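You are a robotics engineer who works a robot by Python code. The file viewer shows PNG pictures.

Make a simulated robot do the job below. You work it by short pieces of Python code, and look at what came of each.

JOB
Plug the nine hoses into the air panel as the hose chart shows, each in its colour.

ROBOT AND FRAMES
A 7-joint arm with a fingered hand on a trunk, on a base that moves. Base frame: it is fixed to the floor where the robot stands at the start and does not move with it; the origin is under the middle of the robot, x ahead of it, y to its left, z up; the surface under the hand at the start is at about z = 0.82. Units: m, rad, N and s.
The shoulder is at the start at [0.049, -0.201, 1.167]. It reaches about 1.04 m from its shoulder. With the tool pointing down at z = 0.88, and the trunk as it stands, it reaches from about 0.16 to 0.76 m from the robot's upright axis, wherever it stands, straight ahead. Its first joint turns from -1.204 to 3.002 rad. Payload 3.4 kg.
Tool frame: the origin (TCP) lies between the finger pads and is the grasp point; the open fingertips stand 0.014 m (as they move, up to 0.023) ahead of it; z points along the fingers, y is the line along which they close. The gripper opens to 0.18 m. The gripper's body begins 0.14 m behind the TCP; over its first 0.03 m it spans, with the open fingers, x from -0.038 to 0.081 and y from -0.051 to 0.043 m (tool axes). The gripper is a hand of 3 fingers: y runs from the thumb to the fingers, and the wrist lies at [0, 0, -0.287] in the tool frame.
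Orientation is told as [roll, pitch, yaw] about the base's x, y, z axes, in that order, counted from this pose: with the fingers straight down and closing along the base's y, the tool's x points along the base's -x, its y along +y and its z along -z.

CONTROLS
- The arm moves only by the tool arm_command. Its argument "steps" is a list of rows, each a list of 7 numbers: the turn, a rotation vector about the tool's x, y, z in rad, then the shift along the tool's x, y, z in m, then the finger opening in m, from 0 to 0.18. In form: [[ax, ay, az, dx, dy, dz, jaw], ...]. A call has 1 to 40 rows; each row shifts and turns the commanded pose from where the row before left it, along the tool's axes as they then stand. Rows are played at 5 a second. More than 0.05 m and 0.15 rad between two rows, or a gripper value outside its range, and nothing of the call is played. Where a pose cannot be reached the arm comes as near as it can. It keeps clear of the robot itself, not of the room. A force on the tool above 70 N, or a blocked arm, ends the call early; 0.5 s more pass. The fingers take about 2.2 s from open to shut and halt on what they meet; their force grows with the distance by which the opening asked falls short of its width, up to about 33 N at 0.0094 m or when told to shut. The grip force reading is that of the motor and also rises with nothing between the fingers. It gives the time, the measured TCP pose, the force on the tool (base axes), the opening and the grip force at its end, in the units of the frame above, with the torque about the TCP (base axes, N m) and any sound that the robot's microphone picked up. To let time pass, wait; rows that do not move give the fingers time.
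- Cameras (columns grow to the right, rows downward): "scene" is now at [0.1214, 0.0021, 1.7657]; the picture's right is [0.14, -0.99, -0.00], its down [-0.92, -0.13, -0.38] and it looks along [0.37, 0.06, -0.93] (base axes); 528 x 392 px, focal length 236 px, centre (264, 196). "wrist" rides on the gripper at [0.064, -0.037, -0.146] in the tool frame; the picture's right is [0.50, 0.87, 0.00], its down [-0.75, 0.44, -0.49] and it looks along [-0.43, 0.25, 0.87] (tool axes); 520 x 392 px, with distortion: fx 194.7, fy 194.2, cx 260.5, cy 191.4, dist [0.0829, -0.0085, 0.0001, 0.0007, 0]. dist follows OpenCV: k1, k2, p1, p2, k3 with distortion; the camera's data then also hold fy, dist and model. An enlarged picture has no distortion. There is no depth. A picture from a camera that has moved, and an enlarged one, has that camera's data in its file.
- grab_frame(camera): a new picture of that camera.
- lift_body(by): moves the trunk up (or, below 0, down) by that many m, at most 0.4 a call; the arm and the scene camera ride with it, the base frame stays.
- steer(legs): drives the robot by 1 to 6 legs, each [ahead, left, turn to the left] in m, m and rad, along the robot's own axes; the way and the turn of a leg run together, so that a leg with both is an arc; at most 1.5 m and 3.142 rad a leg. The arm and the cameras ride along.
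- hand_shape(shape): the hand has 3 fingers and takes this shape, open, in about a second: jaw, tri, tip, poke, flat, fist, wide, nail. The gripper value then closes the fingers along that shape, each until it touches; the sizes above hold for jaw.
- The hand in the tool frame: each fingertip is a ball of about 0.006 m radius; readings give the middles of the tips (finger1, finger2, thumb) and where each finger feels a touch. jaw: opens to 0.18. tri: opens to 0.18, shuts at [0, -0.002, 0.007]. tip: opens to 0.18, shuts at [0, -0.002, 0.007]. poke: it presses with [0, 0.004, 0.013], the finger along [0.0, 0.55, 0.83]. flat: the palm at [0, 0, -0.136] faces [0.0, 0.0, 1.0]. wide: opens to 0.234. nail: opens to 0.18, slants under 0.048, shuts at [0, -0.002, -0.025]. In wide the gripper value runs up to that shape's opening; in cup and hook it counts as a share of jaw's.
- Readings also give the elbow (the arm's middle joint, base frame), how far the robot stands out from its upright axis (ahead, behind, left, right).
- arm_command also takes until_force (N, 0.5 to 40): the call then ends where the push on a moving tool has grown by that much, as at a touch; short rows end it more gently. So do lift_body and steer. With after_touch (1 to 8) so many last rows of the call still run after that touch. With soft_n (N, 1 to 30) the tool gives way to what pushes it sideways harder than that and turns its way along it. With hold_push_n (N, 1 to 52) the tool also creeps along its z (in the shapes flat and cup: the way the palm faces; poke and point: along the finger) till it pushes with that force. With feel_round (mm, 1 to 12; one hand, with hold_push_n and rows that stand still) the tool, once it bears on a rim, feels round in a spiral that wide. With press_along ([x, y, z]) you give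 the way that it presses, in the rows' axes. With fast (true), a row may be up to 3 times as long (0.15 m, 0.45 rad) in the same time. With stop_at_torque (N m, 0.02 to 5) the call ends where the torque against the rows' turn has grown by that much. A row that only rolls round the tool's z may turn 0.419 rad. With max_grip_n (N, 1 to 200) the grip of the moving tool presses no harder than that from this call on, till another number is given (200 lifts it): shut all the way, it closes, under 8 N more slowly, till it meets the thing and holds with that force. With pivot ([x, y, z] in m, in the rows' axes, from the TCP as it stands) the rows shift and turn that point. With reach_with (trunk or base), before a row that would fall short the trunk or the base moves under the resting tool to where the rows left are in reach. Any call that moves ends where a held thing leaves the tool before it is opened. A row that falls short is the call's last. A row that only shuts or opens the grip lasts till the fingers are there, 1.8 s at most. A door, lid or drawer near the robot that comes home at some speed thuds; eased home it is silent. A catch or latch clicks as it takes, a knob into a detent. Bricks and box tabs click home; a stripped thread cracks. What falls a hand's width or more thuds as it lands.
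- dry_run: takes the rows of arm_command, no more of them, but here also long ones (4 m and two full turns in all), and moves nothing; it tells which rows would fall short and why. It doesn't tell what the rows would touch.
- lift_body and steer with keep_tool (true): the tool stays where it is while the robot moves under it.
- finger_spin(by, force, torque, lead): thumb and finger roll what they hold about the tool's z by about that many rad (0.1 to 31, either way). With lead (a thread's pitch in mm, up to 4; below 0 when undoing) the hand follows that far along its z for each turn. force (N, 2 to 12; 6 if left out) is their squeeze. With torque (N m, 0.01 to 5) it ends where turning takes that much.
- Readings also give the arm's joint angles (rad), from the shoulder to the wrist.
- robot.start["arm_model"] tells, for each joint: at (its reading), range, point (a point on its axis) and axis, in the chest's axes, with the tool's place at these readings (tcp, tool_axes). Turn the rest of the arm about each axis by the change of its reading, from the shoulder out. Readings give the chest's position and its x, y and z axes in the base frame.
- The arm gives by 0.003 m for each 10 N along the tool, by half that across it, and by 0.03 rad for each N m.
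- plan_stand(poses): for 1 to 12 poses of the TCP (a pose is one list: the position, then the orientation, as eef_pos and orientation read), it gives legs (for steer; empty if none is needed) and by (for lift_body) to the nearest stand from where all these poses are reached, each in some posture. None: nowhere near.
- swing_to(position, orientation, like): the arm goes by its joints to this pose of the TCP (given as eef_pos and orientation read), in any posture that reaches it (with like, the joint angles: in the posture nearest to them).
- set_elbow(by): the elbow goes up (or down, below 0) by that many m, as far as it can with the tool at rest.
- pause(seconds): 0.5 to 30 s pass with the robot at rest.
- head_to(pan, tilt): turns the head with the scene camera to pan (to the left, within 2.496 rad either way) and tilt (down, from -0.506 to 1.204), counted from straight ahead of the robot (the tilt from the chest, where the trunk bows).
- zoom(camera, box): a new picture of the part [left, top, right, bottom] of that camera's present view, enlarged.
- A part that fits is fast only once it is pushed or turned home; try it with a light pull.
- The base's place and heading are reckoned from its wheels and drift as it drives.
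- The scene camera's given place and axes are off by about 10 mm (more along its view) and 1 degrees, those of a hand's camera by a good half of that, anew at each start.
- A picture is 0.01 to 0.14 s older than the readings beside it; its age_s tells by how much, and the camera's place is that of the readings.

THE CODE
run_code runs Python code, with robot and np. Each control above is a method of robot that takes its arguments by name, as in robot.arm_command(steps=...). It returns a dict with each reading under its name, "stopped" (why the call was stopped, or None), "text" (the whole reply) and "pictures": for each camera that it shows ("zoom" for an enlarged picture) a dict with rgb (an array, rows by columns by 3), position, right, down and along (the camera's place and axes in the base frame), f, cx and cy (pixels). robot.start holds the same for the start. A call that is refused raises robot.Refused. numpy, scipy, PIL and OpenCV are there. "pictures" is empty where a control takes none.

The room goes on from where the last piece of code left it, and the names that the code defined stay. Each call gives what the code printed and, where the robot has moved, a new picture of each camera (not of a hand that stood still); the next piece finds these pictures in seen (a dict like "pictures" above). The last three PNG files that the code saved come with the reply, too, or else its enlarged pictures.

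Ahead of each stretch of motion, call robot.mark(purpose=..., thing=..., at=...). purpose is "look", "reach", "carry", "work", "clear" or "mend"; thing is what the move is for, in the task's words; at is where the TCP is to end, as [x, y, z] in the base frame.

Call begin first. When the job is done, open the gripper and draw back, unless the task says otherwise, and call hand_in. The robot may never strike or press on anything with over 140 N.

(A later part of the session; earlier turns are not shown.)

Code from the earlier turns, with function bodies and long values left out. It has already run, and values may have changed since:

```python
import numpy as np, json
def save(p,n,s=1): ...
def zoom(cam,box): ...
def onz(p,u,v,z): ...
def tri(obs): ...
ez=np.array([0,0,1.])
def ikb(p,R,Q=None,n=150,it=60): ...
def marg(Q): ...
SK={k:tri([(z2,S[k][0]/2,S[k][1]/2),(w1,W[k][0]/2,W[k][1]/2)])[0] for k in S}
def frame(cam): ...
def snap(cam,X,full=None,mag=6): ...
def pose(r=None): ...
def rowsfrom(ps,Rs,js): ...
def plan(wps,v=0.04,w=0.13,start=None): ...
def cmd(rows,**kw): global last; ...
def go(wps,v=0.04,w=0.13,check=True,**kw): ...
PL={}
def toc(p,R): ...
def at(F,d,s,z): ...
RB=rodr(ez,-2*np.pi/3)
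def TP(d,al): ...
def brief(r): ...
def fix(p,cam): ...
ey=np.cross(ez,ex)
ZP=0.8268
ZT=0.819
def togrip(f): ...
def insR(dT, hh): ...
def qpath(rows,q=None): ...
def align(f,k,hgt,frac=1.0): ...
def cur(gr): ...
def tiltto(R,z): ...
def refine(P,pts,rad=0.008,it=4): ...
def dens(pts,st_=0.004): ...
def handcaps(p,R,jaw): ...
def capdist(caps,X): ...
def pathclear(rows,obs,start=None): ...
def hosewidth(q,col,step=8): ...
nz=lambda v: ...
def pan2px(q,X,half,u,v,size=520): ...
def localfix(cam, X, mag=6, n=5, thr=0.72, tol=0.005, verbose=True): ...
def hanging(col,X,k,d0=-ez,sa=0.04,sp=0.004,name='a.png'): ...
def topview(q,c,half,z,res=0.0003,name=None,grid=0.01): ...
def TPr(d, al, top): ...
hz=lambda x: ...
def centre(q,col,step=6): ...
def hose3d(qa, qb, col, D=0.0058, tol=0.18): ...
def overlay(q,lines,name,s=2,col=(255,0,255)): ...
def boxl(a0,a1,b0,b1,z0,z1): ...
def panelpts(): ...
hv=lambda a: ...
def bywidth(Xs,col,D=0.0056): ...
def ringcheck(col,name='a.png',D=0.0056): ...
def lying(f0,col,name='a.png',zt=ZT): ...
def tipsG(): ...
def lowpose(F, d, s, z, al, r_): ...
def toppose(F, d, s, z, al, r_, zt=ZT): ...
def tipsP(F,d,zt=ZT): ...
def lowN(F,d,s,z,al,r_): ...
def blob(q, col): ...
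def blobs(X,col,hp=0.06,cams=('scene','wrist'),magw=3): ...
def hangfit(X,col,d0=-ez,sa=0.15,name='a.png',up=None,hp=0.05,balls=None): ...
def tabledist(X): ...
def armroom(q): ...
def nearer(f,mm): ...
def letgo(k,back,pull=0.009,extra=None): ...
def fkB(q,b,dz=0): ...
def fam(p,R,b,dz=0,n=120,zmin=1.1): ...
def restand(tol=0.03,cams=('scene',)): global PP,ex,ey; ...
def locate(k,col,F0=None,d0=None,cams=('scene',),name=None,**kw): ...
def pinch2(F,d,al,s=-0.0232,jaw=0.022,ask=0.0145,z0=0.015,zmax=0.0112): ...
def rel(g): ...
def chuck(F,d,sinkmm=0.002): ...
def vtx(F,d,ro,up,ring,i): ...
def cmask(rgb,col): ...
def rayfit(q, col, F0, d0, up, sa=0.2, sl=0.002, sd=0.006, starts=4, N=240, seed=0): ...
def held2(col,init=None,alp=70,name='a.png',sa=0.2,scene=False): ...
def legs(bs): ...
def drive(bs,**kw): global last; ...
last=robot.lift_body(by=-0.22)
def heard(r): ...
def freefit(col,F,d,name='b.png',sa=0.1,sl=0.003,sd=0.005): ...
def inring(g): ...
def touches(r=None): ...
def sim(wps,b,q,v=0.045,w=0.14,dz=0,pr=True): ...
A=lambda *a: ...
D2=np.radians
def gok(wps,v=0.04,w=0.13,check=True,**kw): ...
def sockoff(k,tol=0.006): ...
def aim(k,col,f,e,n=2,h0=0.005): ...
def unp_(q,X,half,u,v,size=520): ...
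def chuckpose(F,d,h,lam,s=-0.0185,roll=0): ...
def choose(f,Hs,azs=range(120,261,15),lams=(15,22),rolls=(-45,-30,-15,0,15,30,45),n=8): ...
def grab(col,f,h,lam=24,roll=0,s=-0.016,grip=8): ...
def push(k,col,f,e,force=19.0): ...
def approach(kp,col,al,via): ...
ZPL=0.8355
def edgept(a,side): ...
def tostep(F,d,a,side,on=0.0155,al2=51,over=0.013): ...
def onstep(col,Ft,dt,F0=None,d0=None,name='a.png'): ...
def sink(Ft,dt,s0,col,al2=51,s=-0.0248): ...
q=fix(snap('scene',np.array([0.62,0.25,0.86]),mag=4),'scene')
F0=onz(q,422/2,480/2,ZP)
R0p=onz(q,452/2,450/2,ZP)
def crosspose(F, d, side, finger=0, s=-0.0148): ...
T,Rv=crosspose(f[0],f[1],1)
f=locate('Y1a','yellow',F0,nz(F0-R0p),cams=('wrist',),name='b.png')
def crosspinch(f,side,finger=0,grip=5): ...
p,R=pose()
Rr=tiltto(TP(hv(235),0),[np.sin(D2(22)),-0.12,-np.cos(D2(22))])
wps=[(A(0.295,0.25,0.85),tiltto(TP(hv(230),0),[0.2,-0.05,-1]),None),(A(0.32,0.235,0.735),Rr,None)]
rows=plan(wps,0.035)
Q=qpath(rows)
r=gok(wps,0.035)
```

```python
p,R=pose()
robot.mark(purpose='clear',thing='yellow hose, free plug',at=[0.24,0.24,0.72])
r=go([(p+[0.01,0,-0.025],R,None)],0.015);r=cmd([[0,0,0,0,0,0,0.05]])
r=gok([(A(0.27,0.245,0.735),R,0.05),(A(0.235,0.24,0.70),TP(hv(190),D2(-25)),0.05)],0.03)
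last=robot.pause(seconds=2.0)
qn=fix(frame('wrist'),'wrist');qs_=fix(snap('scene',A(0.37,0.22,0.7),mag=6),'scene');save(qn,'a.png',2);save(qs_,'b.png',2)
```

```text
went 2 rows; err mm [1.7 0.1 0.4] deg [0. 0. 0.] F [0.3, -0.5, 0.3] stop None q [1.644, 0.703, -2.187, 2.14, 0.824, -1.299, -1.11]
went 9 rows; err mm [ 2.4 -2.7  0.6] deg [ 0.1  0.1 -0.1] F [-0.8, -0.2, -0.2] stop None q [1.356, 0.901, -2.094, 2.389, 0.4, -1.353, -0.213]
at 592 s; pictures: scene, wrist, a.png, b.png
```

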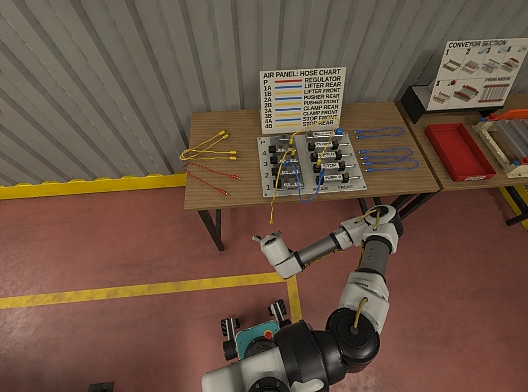

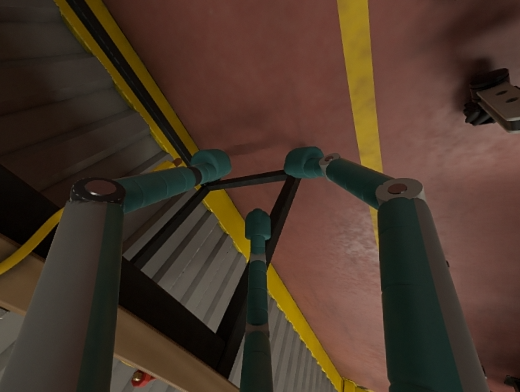

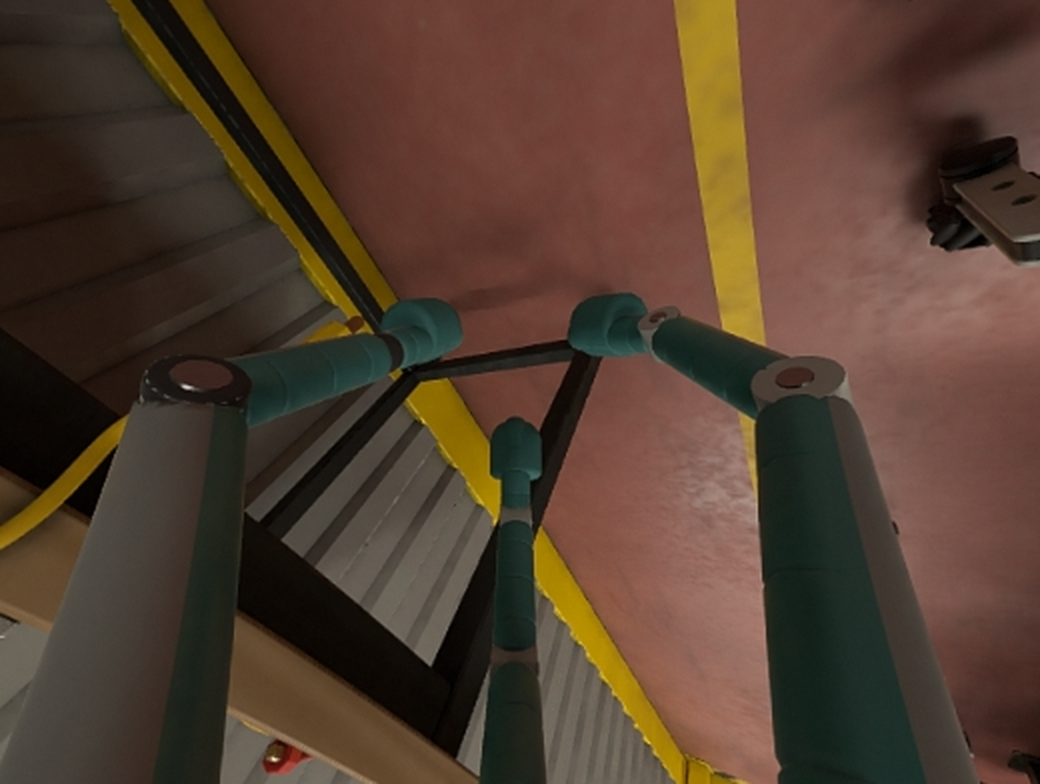

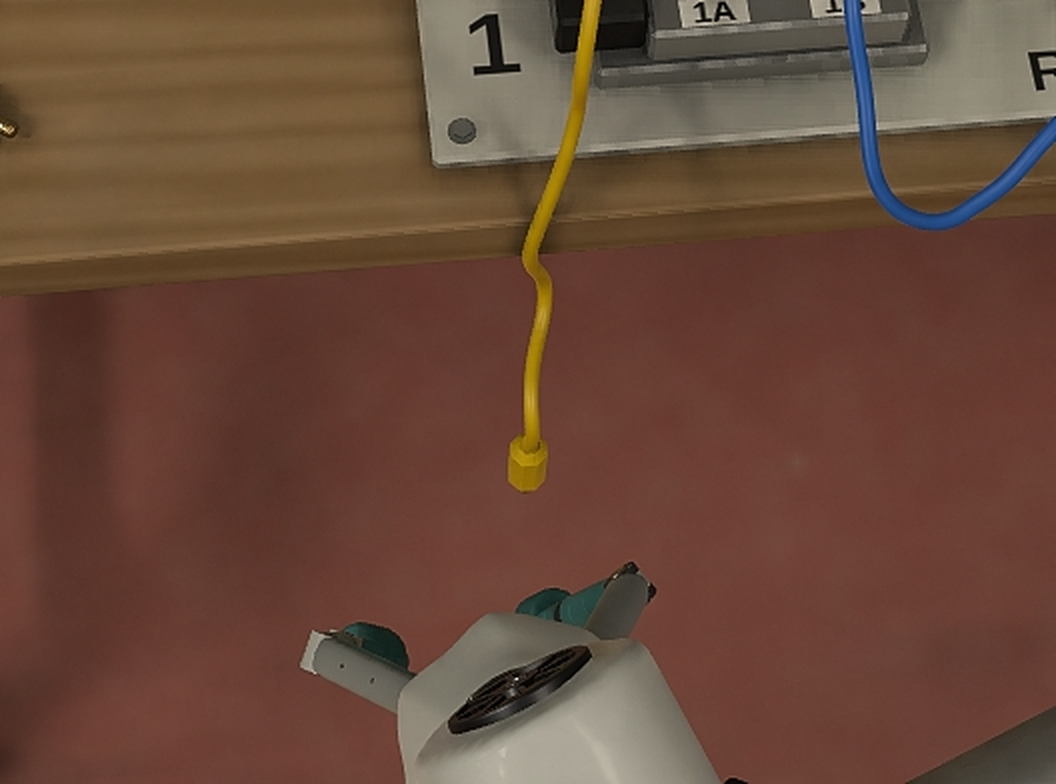

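```python
Xt,e_=tri([(qn,360/2,321/2),(qs_,527/2,494/2)]);print(Xt,e_)
d=nz(A(0.08,0,-1));f0=(Xt-0.0135*d,d,0.)
for lam in (26,):
    pc,Rc=chuckpose(f0[0],f0[1],hv(180),lam,-0.016);Q,e_=ikb(*toc(pc,Rc),Q=np.array(last['joint angles'])[None],it=25);print(Q.round(2),armroom(Q[0]))
def grab(col,f,h,lam=24,roll=0,s=-0.015,grip=8,sa=0.15):
    pc,Rc=chuckpose(f[0],f[1],h,lam,s,roll);RG=Rc@RB.T
    robot.mark(purpose='reach',thing=col+' hose plug, hanging',at=pc.tolist())
    r=gok([(pc-0.020*RG[:,1]-0.016*RG[:,2],Rc,0.042)],v=0.025);print(r['elbow'],armroom(r['joint angles']))
    g=freefit(col,f[0],f[1],name='c.png',sa=sa,sl=0.004,sd=0.004)
    if np.linalg.norm(g[0]-f[0])>0.011: print('moved');return None
    f=g
    for i in range(3):
        pc,Rc=chuckpose(f[0],f[1],h,lam,s,roll)
        r=gok([(pc,Rc,0.030)],v=0.01,check=False)
        g=freefit(col,f[0],f[1],sa=0.05,sl=0.002,sd=0.002);z_=pose()[1][:,2];f=(g[0]-0.5*((g[0]-f[0])@z_)*z_,nz(f[1]+g[1]),g[2]);o,sx=inring(f)
        if np.linalg.norm(o-[0,0.001])<0.003 and abs(sx-s)<0.003: break
    else: return None
    r=cmd([[0,0,0,0,0,0,0.0]],max_grip_n=grip);brief(r)
    return held2(col,init=f[:2])
f=grab('yellow',f0,hv(180),24)
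```

```text
[0.32739386 0.20933947 0.67730856] [np.float64(9.123389453554876e-05), np.float64(9.123389453552952e-05)]
[[ 1.38  0.93 -2.04  2.25  0.42 -1.32 -0.17]] [0.277, 0.19, 0.074]
went 3 rows; err mm [-0.8  0.9 -0.5] deg [-0.2  0.  -0.3] F [-0.5, 0.5, 0.0] stop None q [1.398, 0.932, -2.054, 2.321, 0.442, -1.365, -0.14]
[0.1535, -0.1347, 1.0829] [0.278, 0.211, 0.098]
scores [31.0, 31.0, 31.0] ang [0.  0.1 0. ] F [0.3302 0.2086 0.69  ] d [ 0.01  0.01 -1.  ] moved [ 3.9 -0.8 -0.7]
went 4 rows; err mm [-2.5  0.1 -1.3] deg [ 0.2 -0.1  0.3] F [-0.3, 0.1, 0.1] stop None q [1.436, 0.929, -2.009, 2.229, 0.599, -1.278, -0.239]
scores [47.8, 47.8, 47.7] ang [0.  0.  0.1] F [0.3308 0.2089 0.6903] d [ 0.02  0.   -1.  ] moved [0.6 0.3 0.3]
axis in tip plane [0.3 4.1] s -14.8 [ 0.   -0.4   0.92]
went 1 rows; err mm [ 0.7 -1.  -0.2] deg [ 0.   0.3 -0.1] F [-0.4, 0.1, 0.9] stop None q [1.438, 0.932, -2.009, 2.225, 0.592, -1.271, -0.25]
scores [50.7, 50.7, 50.7] ang [0. 0. 0.] F [0.33   0.2094 0.6894] d [ 0.01  0.   -1.  ] moved [-0.9  0.5 -0.9]
axis in tip plane [ 1.5 -1.1] s -14.7 [-0.   -0.41  0.91]
  p [0.3278, 0.2078, 0.7112] F [-0.2, -0.1, -0.8] T [0.01, 0.0, 0.02] w 0.0114 g 7.7
  tipsG [[-0.2, -11.4, 7.1], [11.0, 6.3, 7.4], [-9.5, 5.9, 7.1]]
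  > mean force: [0.03, -0.09, 0.13]
  touchG [[0.3, -8.0, 7.9], [7.7, 4.2, 7.0], [-5.8, 4.3, 5.8]]
scores [29.6, 29.6, 29.5, 29.5] ang [0.  0.  0.1 0. ] k 0.976 | tilt 9.4 G: F [ 0.9 -4.  22.8] alpha 74.2 side 0.4 ball dist [11.4 11.8 11.6] ball s [-13.1 -17.6 -17.9]
at 598 s; pictures: scene, wrist, c.png, b.png, a.png
```

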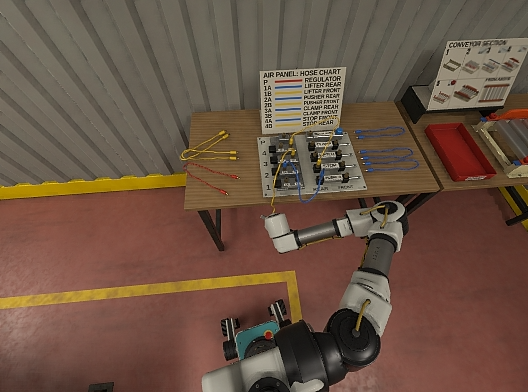

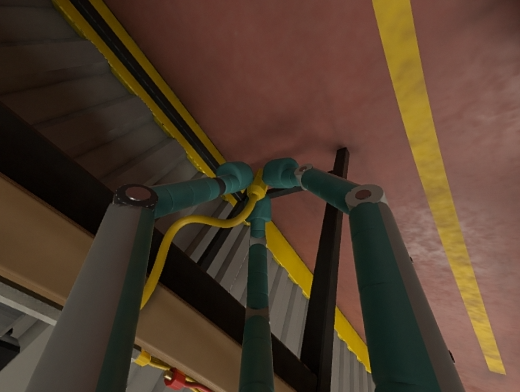

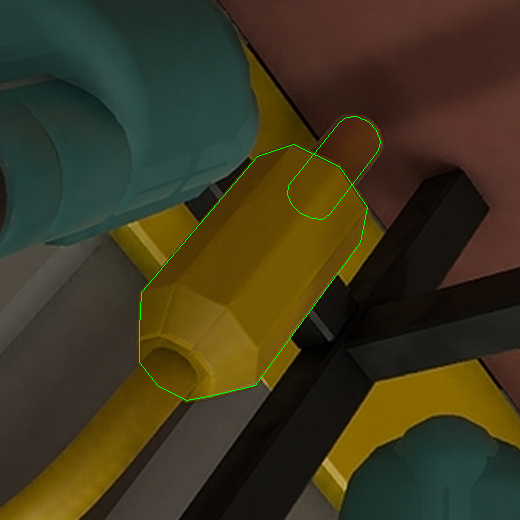

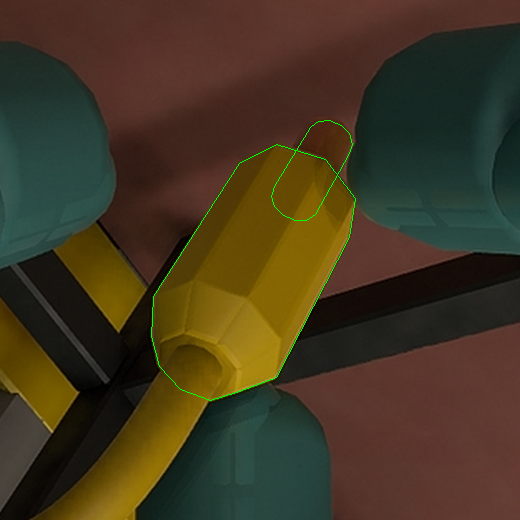

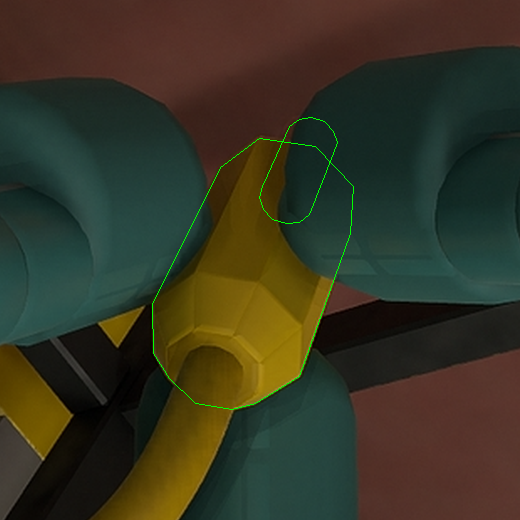

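```python
gr=togrip(f);k='CF';b0=last['robot x, y, heading'];q_=np.array(last['joint angles'])
w1=[(A(0.305,0.215,0.84),TP(hv(190),D2(-15)),None),(A(0.33,0.225,1.02),TP(hv(220),D2(-10)),None),(A(0.39,0.24,1.16),TP(hv(250),D2(-8)),None)]
q_=sim(w1,b0,q_);b1=[0.0,-0.15,0.3];p1=fkB(q_,b1)[0];print(p1,np.linalg.norm(p1-SK['3B']-[0,0,0.03]))
Ri=insR(gr[1],hv(84));T=SK[k]+[0,0,0.02]-Ri@(gr[0]+0.0142*gr[1])
w2=[(T+[-0.02,-0.075,0.10],Ri,None),(T+[-0.005,-0.05,0.015],Ri,None),(T,Ri,None)]
q_=sim(w2,b1,q_)
if marg(q_)>0.1:
    robot.mark(purpose='carry',thing='yellow hose plug to CLAMP FRONT',at=T.tolist())
    r=gok(w1,0.045,0.14);drive([b1]);r=gok(w2,0.04,0.14);brief(r)
    f=held2('yellow',init=cur(gr),scene=True,name='b.png');e=sockoff(k,0.015);print('tip off mm',((f[0]+0.0142*f[1]-SK[k]-e)*1000).round(1))
    save(snap('scene',np.array([0.62,-0.03,0.92]),mag=3),'a.png',2)
```

```text
11 rows; end [ 2.14  0.73 -1.52  1.58  1.95 -1.78 -2.12  0.    1.31] min margins [0.82 1.13 0.59 0.18 0.91 0.22 0.89] err 0.0 elbow 1.12
[ 0.64648727 -0.1510124   1.16002805] 0.35211995279981845
7 rows; end [ 1.79  0.85 -1.61  1.73  1.73 -1.35 -2.39  0.    1.2 ] min margins [0.88 1.24 0.96 0.73 0.94 0.29 0.55] err 0.0 elbow 1.2
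went 11 rows; err mm [2.8 2.8 2. ] deg [0.2 0.1 0.2] F [-0.5, 0.5, -0.4] stop None q [2.142, 0.723, -1.497, 1.599, 1.951, -1.799, -2.091]
base [0.002, -0.1562, 0.301] None tcp [0.6473, -0.1478, 1.1614] g 7.6 0.0111
went 8 rows; err mm [-0.5 -3.2 -0.8] deg [-0.1  0.   0.3] F [0.1, -0.3, -0.4] stop None q [1.77, 0.862, -1.576, 1.766, 1.71, -1.363, -2.354]
  p [0.6837, -0.138, 0.9368] F [0.1, -0.3, -0.4] T [-0.01, -0.04, 0.01] w 0.0126 g 8.5
  tipsG [[-0.6, -10.2, 6.4], [12.7, 6.6, 8.1], [-7.3, 5.0, 5.1]]
  touchG [[1.1, -5.7, 7.2], [9.1, 5.3, 7.5], [-5.2, 3.8, 5.7]]
scores [23.5, 23.5, 23.4, 23.4] ang [0.  0.  0.1 0.1] k 0.973 | tilt 2.7 G: F [ 1.6 -3.1 25.7] alpha 73.9 side -2.3 ball dist [12.5 11.2 10. ] ball s [-16.5 -20.  -21.7]

socket offset mm [-0.7  2.3  0. ] ['LF', 'SF', 'REG'] [1 1 0]
tip off mm [ 0.3 -3.8 16.7]
at 606 s; pictures: scene, wrist, b.png, a.png
```

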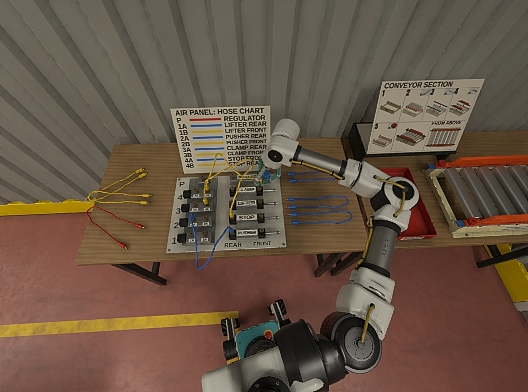

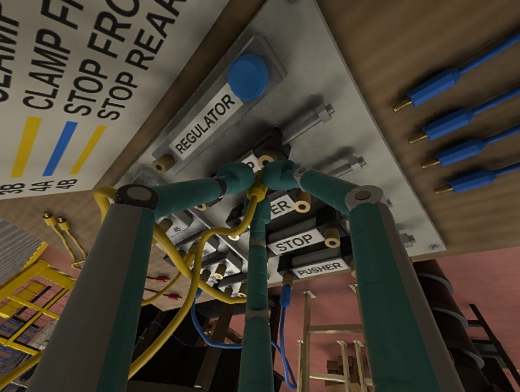

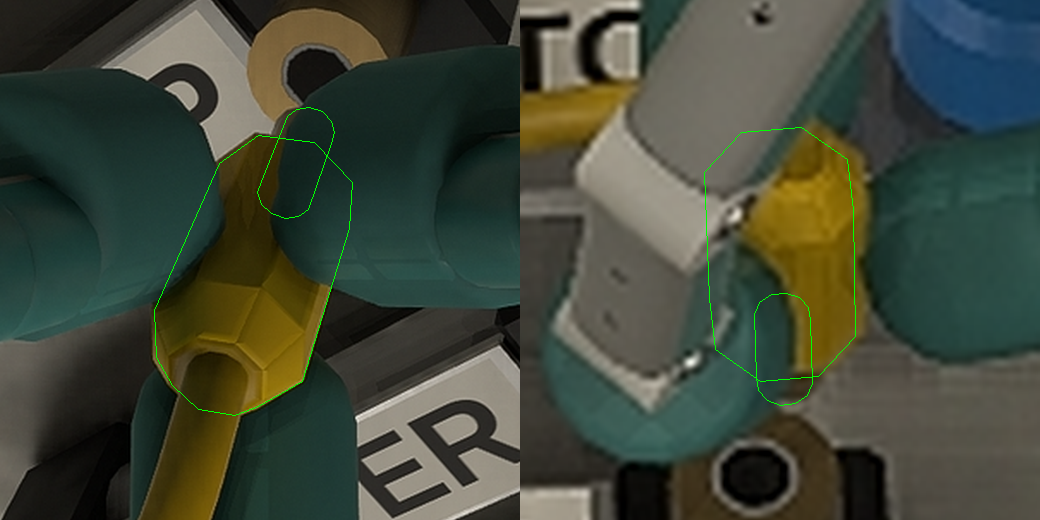

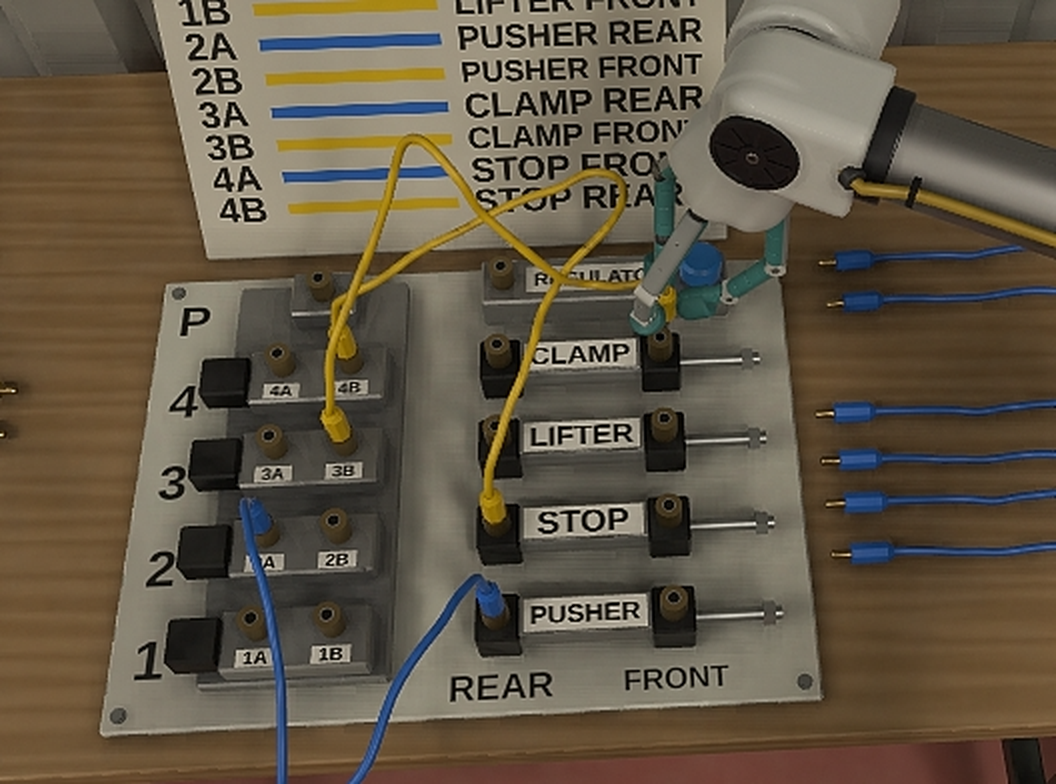

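```python
robot.mark(purpose='work',thing='yellow hose plug into CLAMP FRONT',at=(SK[k]+[0,0,0.025]).tolist())
f,off,e=aim(k,'yellow',f,e);ok=False
if off[2]<-0.003 and np.linalg.norm(off[:2])<0.003: ok=push(k,'yellow',f,e)
if ok:
    r=letgo(k,0.06*hv(262),pull=0.014,extra=[(A(0.62,-0.26,1.04),TP(hv(235),D2(-10)),0.036)]);PP=panelpts()
    restand(cams=('wrist','scene'),tol=0.008);save(snap('scene',np.array([0.62,-0.03,0.92]),mag=3),'a.png',2)
```

```text
went 2 rows; err mm [0.6 1.4 0.7] deg [ 0.1 -0.1 -0.4] F [0.0, -0.6, 1.1] stop None q [1.747, 0.836, -1.567, 1.703, 1.749, -1.372, -2.396]
scores [21.8, 21.4, 20.2, 20.1] ang [0.  0.2 0.4 0.2] k 0.98 | tilt 1.6 G: F [ 2.  -4.2 22.9] alpha 75.1 side -1.2 ball dist [10.5 12.3 12.3] ball s [-14.3 -17.3 -18.1]

socket offset mm [-3.5  1.7  0. ] ['LF', 'SF', 'REG'] [1 1 0]
tip off mm [2.6 0.5 8.5] [[-0.0006, -0.0102], [0.0127, 0.0066], [-0.0091, 0.0049]]
went 10 rows; err mm [ 0.8 -0.8  4.4] deg [-0.3 -0.  -0. ] F [0.2, -0.5, -3.3] stop stopped in row 10: the force on the tool changed by as much as was asked; the commanded pose now lies on the row's line, as far along as the tool got q [1.733, 0.838, -1.581, 1.735, 1.707, -1.354, -2.372]
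  p [0.6833, -0.1337, 0.9133] F [0.2, -0.5, -3.3] T [0.03, -0.03, -0.01] w 0.0118 g 8.2
  tipsG [[-0.6, -10.2, 6.4], [12.3, 6.4, 7.5], [-7.9, 4.5, 6.3]]
  touchG [[1.3, -6.4, 6.8], [9.7, 4.9, 6.9], [-4.5, 2.7, 6.4]]
  > stopped in row 10: the force on the tool changed by as much as was asked; the commanded pose now lies on the row's line, as far along as the tool got
scores [23.3, 23.2, 23.2, 23.1] ang [0.  0.  0.1 0. ] k 0.972 | tilt 1.1 G: F [ 2.1 -3.3 24.4] alpha 75.0 side -2.3 ball dist [11.8 10.7 11.1] ball s [-15.4 -19.2 -19.1]
tip off mm [ 1.1  0.6 -5.5]
went 10 rows; err mm [-0.2  1.  10.1] deg [-0.2  0.5 -0.1] F [-0.6, -1.8, 14.3] stop None q [1.709, 0.841, -1.581, 1.735, 1.688, -1.333, -2.375]
  p [0.6829, -0.133, 0.9037] F [-0.6, -1.8, 14.3] T [0.01, 0.03, 0.02] w 0.0112 g 8.1
  tipsG [[0.5, -8.9, 6.4], [11.3, 7.6, 7.3], [-8.4, 5.7, 7.6]]
  touchG [[1.0, -6.6, 7.2], [8.9, 4.7, 7.3], [-4.1, 4.7, 7.6]]
  > heard: snap
went down mm 9.6 of 8.7
pull: F [1.1, -0.7, -4.7] rose mm 2.0 ['mean force: [1.43, 0.34, -3.17]']
went 8 rows; err mm [-1.1 -0.2  3.2] deg [0.1 0.4 0.3] F [0.2, 0.0, -0.2] stop None q [1.977, 1.115, -1.497, 2.037, 1.791, -1.655, -1.796]
wrist LR [-2.   2.8] 0.8 | scene P [-2.6  1.9] 0.88 | scene 4A [-2.8  1.6] 0.81 | scene 3A [-2.7  1.4] 0.79 | scene 2B [-2.5  1. ] 0.77 | scene REG [-2.1  2. ] 0.89 | scene CR [-2.1  1.7] 0.79 | scene LF [-1.6  1.5] 0.79 | scene SF [-1.6  1.2] 0.77 | 
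rms mm 0.049 max 0.24 cal [[ 2.2 -4.3  6.7  6.6  3.8  4. ]
 [-0.   1.5  3.8 -4.  10.  -5.9]] sd wrist [0.3 0.3 0.7 0.5 0.5 0.8] stands [[ 8.6 -4.9 -5.7]
 [ 8.1 -2.1 -1.2]
 [ 7.9 -2.  -1.4]
 [ 7.9 -2.  -1.6]
 [ 8.7 -3.2 -3.4]
 [ 3.6 -4.8 -4.9]
 [ 0.1 -2.1 -0.8]
 [ 2.  -2.6  1.9]
 [ 4.3 -3.7  0.1]
 [ 2.  -2.1 -4.1]] sd sock [0.61 0.84 0.63]
panel shift mm [-2.2  2.1] deg 0.24 9
at 618 s; pictures: scene, wrist, b.png, a.png
```

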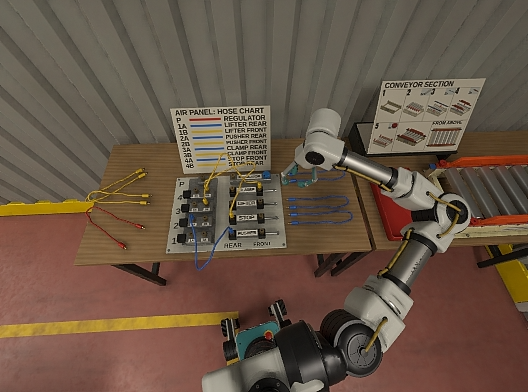

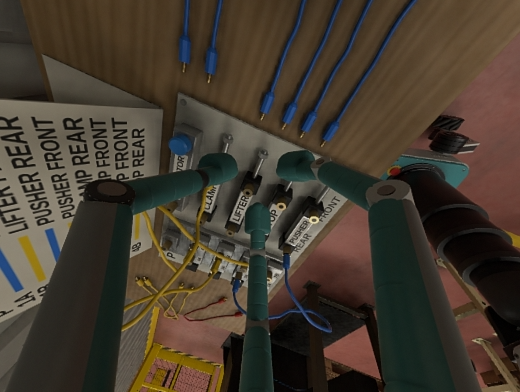

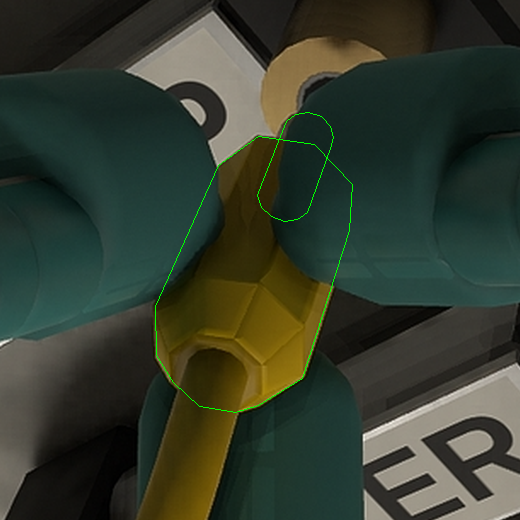

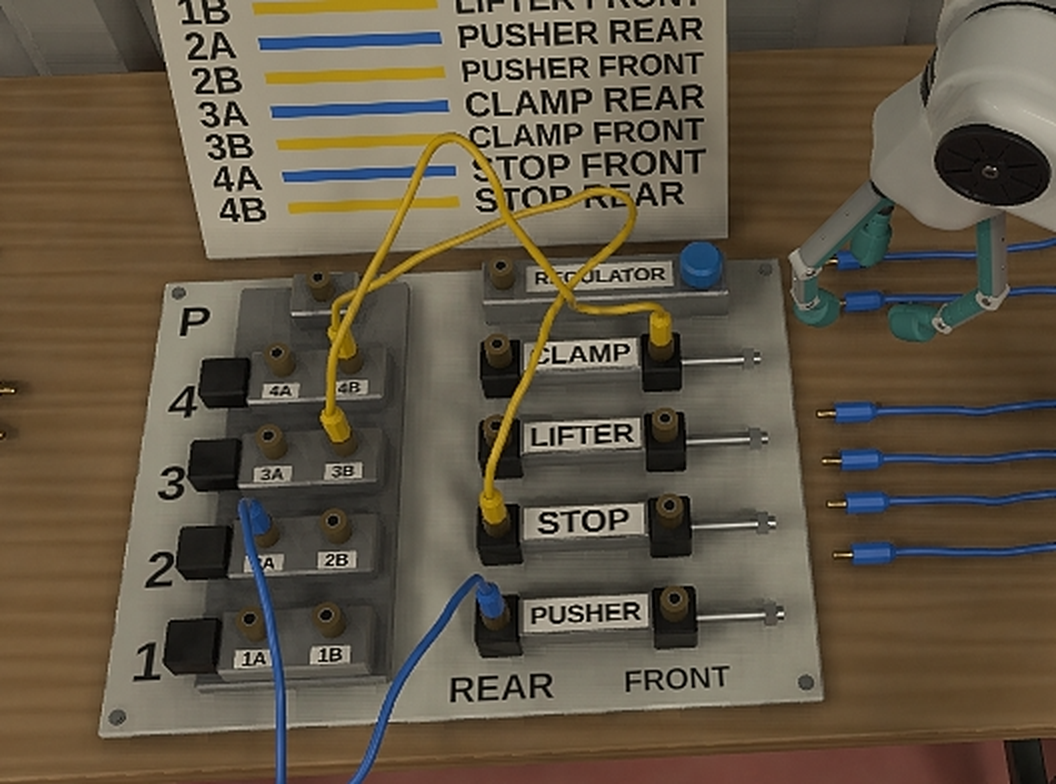

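```python
for k_ in ('B2a','B2b','B3a','B3b'): locate(k_,'blue',cams=('wrist','scene'))
F,d=PL['B2a'][:2];T,Rp=lowpose(F,d,-0.0235,0.009,47,0.017)
for b in [last['robot x, y, heading'],(0.0,-0.16,0.0),(-0.05,-0.25,0.3),(-0.05,-0.3,0.0),(-0.1,-0.3,0.2),(0.0,-0.4,0.3)]:
    q_=fam(T,Rp,b,zmin=1.05);print(b,None if q_ is None else (q_.round(2),marg(q_).round(2),fkB(q_,b)[2][3].round(2)))
b0=last['robot x, y, heading'];q_=np.array(last['joint angles'])
w0=[(A(0.57,-0.31,1.0),TP(hv(165),D2(10)),0.03),(T+[0,-0.015,0.055],Rp,0.022),(T,Rp,0.022)]
q_=sim(w0,b0,q_)
w1=[(A(0.53,-0.30,1.0),TP(hv(88),D2(35)),None),(A(0.51,-0.29,1.18),TP(hv(70),D2(15)),None),(A(0.49,-0.27,1.31),TP(hv(45),D2(10)),None)]
q_=sim(w1,b0,q_,0.035,0.12);b1=[-0.17,0.22,0.45];print(fkB(q_,b1,0.2)[0])
Ri=TP(hv(0),D2(-15));T3=SK['3A']+[0,0,0.055]
w3=[(A(0.35,0.21,1.12),TP(hv(15),D2(0)),None),(A(0.50,0.21,1.07),TP(hv(5),D2(-10)),None),(T3+[-0.01,0.03,0.05],Ri,None),(T3,Ri,None)]
q_=sim(w3,b1,q_)
```

```text
B2a [ 0.533  -0.2677  0.8268] dir 93.4 pitch 0.0 rms 0.35 moved [-0.8  1.  -1.2]
B2b [ 0.573  -0.2655  0.8268] dir 93.2 pitch 0.0 rms 0.36 moved [-0.8  0.8 -1.2]
B3a [ 0.6077 -0.2637  0.8268] dir 92.9 pitch 0.0 rms 0.31 moved [-0.9  0.8 -1.2]
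B3b [ 0.6475 -0.2616  0.8268] dir 93.3 pitch 0.0 rms 0.37 moved [-1.6  0.6 -1.2]
[0.0064, -0.153, 0.305] (array([ 0.3 ,  1.57, -0.45,  2.06,  2.22, -0.88, -0.13]), np.float64(0.45), array([ 0.26, -0.69,  1.16]))
(0.0, -0.16, 0.0) (array([ 1.55,  1.1 , -1.66,  1.88,  2.2 , -0.93, -0.09]), np.float64(0.63), array([ 0.25, -0.69,  1.14]))
(-0.05, -0.25, 0.3) (array([ 1.81,  1.27, -1.99,  1.96,  2.23, -0.73, -0.01]), np.float64(0.56), array([ 0.3 , -0.73,  1.17]))
(-0.05, -0.3, 0.0) (array([ 1.59,  0.77, -1.71,  1.78,  2.12, -0.78,  0.11]), np.float64(0.74), array([ 0.29, -0.75,  1.14]))
(-0.1, -0.3, 0.2) (array([ 1.47,  0.98, -1.54,  1.74,  2.08, -0.86,  0.1 ]), np.float64(0.78), array([ 0.28, -0.74,  1.12]))
(0.0, -0.4, 0.3) (array([ 1.9 ,  0.98, -2.18,  2.15,  1.8 , -0.36,  0.59]), np.float64(0.36), array([ 0.42, -0.8 ,  1.2 ]))
21 rows; end [ 1.69  1.57 -1.84  2.06  2.22 -0.88 -0.13  0.    1.16] min margins [0.97 0.94 0.72 0.43 0.63 0.23 1.33] err 0.0 elbow 1.16
14 rows; end [ 2.64  0.96 -1.55  1.83  2.31 -2.01  1.65  0.    1.37] min margins [0.33 0.93 0.78 0.27 0.55 0.   1.35] err 0.0 elbow 1.16
[0.32546242 0.17410853 1.51005582]
14 rows; end [ 1.92  0.67 -1.95  0.94  2.02 -1.72  1.72  0.    1.24] min margins [0.36 1.04 0.62 0.42 0.58 0.07 0.67] err 0.0 elbow 1.24
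at 618 s; pictures: 2038_zoom.png, 2040_zoom.png, 2042_zoom.png
```

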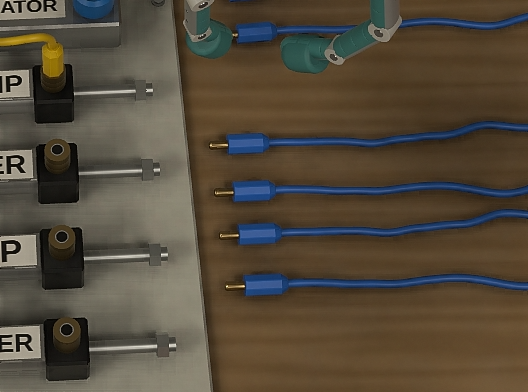

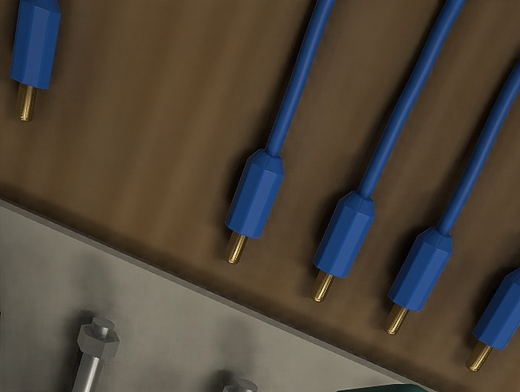

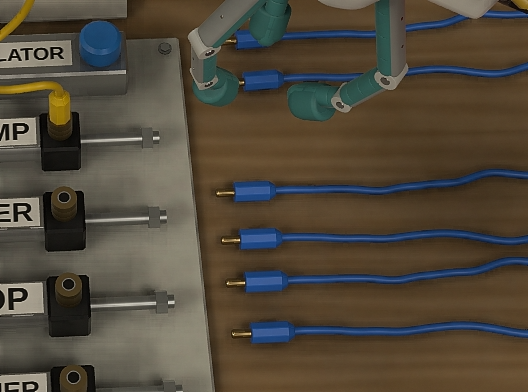

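```python
import inspect
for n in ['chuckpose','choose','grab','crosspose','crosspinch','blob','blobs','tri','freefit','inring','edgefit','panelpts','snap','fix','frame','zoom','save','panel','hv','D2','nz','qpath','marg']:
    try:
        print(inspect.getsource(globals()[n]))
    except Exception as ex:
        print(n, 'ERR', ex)
print({k:v.round(4).tolist() for k,v in SK.items()})
print({k:(v[0].round(3).tolist(),round(np.degrees(np.arctan2(v[1][1],v[1][0])))) for k,v in PL.items()})
print(ZT,ZPL,ex if False else '',ey)
```

```text
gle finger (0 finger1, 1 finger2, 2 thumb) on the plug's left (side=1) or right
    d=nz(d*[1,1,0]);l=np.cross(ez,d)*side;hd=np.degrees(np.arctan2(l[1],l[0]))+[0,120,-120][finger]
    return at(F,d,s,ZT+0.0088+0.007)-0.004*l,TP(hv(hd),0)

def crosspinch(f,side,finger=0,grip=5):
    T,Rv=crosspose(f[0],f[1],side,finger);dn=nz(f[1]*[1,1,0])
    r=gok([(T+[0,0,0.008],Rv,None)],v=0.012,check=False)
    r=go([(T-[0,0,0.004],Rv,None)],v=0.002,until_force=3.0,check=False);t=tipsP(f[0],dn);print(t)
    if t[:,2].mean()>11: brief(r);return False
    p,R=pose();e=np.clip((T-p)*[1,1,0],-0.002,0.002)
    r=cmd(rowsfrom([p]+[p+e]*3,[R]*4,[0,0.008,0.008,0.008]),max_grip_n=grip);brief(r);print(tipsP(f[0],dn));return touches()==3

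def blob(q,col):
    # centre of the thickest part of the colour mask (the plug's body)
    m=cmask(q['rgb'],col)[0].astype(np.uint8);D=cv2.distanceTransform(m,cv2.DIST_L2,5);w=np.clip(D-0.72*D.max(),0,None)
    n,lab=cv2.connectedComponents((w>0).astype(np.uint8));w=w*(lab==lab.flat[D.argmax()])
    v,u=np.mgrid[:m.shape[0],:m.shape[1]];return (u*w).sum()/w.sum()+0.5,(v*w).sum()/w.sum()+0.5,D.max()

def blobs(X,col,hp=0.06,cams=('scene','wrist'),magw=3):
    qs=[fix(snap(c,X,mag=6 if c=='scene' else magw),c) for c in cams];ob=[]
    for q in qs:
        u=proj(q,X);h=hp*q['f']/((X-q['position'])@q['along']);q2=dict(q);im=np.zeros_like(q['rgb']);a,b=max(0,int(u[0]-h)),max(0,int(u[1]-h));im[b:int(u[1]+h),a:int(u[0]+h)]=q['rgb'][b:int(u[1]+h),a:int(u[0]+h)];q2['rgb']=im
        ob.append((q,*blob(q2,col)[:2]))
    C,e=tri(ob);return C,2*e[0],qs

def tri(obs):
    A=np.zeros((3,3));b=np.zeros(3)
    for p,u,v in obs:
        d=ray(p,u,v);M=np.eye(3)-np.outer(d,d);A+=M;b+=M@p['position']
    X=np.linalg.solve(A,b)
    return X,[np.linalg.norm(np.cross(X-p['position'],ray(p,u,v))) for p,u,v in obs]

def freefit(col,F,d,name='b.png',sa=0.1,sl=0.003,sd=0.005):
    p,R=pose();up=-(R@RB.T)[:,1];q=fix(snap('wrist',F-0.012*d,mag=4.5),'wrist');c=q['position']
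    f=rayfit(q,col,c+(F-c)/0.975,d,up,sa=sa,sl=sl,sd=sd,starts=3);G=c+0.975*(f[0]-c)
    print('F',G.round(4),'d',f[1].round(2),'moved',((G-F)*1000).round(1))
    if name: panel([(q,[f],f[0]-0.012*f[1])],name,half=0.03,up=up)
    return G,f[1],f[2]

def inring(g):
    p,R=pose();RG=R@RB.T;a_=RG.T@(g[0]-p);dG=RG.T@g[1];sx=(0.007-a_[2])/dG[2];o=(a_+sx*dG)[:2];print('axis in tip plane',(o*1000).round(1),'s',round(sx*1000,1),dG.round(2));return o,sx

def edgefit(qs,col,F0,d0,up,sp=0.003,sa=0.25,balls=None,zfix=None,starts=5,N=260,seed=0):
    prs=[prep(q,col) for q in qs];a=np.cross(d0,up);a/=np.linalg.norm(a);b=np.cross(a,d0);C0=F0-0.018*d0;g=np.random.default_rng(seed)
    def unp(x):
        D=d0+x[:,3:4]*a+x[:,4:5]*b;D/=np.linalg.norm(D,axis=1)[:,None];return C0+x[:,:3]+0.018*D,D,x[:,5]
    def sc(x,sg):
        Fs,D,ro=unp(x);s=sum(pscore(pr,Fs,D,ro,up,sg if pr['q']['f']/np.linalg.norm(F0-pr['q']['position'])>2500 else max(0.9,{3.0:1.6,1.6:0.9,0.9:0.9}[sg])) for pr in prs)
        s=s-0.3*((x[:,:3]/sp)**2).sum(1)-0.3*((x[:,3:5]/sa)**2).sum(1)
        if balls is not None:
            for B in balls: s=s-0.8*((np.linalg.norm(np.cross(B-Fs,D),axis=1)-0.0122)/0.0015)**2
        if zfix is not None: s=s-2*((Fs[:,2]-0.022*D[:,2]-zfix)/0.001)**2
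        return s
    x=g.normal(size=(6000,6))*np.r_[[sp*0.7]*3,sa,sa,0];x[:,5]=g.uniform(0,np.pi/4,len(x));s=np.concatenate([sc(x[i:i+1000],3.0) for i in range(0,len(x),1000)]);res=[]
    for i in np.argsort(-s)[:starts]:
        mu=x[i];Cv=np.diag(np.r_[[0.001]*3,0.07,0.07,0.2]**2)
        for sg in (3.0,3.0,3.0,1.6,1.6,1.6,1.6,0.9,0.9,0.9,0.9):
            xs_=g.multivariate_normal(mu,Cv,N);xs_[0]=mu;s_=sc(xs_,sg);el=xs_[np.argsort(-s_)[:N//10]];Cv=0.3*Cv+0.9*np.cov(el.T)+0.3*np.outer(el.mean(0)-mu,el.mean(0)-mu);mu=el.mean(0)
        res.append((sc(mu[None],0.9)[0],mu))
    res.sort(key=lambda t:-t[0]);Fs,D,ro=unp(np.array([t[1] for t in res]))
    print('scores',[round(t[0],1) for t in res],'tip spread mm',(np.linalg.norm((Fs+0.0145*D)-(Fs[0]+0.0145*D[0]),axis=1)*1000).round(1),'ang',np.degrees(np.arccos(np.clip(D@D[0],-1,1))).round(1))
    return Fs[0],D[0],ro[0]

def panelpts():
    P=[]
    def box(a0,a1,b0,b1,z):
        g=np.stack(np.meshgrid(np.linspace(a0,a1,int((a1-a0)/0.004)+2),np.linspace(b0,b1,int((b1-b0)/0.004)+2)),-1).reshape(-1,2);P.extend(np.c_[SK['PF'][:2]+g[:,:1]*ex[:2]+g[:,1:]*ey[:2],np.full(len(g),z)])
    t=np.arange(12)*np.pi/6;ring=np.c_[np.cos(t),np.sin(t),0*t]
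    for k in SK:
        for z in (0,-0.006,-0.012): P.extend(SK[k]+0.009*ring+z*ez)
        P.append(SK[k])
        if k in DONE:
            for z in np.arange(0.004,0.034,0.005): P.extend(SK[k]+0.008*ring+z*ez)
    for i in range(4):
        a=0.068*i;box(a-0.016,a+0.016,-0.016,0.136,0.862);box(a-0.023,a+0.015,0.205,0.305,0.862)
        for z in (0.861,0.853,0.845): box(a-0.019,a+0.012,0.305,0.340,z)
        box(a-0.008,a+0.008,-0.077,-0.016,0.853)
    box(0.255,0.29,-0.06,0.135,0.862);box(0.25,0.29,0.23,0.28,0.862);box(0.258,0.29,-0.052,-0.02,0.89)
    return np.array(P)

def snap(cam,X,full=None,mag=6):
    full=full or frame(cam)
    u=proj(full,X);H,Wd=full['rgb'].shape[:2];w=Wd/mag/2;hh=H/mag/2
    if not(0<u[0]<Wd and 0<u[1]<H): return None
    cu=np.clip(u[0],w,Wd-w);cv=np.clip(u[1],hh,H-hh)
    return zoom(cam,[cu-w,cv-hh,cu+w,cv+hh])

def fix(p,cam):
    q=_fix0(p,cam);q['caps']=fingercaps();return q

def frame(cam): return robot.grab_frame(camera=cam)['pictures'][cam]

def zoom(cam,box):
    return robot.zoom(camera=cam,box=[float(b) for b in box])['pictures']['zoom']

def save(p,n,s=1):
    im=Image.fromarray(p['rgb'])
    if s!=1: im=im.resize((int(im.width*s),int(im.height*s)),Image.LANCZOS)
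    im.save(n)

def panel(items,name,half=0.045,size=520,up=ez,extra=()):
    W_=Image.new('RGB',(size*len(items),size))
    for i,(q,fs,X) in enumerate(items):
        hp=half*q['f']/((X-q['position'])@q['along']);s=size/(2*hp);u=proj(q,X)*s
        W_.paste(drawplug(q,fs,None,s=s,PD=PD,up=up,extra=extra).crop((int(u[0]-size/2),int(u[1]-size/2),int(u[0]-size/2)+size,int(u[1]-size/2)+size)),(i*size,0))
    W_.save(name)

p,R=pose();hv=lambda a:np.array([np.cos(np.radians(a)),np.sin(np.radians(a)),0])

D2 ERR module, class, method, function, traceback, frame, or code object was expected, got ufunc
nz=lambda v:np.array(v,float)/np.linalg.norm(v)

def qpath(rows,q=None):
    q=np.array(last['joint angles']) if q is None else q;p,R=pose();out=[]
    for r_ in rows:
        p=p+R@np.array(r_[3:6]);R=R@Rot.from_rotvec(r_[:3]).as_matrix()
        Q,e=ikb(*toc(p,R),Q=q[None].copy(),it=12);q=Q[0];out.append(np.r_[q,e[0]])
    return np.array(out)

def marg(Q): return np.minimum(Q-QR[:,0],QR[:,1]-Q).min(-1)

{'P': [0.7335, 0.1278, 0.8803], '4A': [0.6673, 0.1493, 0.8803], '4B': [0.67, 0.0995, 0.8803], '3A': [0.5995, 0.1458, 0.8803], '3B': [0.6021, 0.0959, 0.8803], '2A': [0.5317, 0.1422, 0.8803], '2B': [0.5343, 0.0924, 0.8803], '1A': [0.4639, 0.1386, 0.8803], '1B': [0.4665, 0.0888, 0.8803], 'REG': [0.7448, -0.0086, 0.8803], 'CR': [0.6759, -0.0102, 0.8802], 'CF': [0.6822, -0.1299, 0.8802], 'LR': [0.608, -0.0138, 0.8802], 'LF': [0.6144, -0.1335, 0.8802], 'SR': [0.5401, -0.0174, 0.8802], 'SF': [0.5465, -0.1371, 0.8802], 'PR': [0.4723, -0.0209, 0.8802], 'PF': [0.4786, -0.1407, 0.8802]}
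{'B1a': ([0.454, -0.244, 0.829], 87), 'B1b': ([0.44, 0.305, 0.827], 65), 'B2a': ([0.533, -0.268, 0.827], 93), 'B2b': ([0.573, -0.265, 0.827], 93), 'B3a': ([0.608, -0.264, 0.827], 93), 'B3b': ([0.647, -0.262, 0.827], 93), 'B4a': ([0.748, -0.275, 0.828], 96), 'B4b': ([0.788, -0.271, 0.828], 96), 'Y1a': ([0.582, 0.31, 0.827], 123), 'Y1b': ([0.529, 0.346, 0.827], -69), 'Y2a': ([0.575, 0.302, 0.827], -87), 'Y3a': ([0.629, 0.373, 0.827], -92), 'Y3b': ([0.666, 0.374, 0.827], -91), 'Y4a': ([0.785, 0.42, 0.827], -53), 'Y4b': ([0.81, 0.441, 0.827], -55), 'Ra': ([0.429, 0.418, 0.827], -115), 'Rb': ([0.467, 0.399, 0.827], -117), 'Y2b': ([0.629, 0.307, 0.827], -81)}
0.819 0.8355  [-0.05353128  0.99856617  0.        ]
at 618 s; pictures: none, as the robot has not moved
```

```python
ex=np.array([ey[1],-ey[0],0.]);print(ex,ey)
s=frame('scene');save(s,'a.png',2);w=frame('wrist');save(w,'b.png',2)
for k in ['B2a','B2b','B3a','B3b']: locate(k,'blue')
q=fix(snap('scene',A(0.58,-0.29,0.83),mag=3),'scene');topview(q,(0.58,-0.33),0.16,0.828,name='c.png')
```

```text
[0.99856617 0.05353128 0.        ] [-0.05353128  0.99856617  0.        ]
B2a [ 0.533  -0.2681  0.8268] dir 92.6 pitch 0.0 rms 0.31 moved [-0.  -0.4  0. ]
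B2b [ 0.5731 -0.2661  0.8268] dir 92.2 pitch 0.0 rms 0.27 moved [ 0.1 -0.7  0. ]
B3a [ 0.6078 -0.2644  0.8268] dir 92.4 pitch 0.0 rms 0.29 moved [ 0.1 -0.8  0. ]
B3b [ 0.6478 -0.2622  0.8268] dir 92.5 pitch 0.0 rms 0.3 moved [ 0.3 -0.7  0. ]
at 618 s; pictures: a.png, b.png, c.png
```

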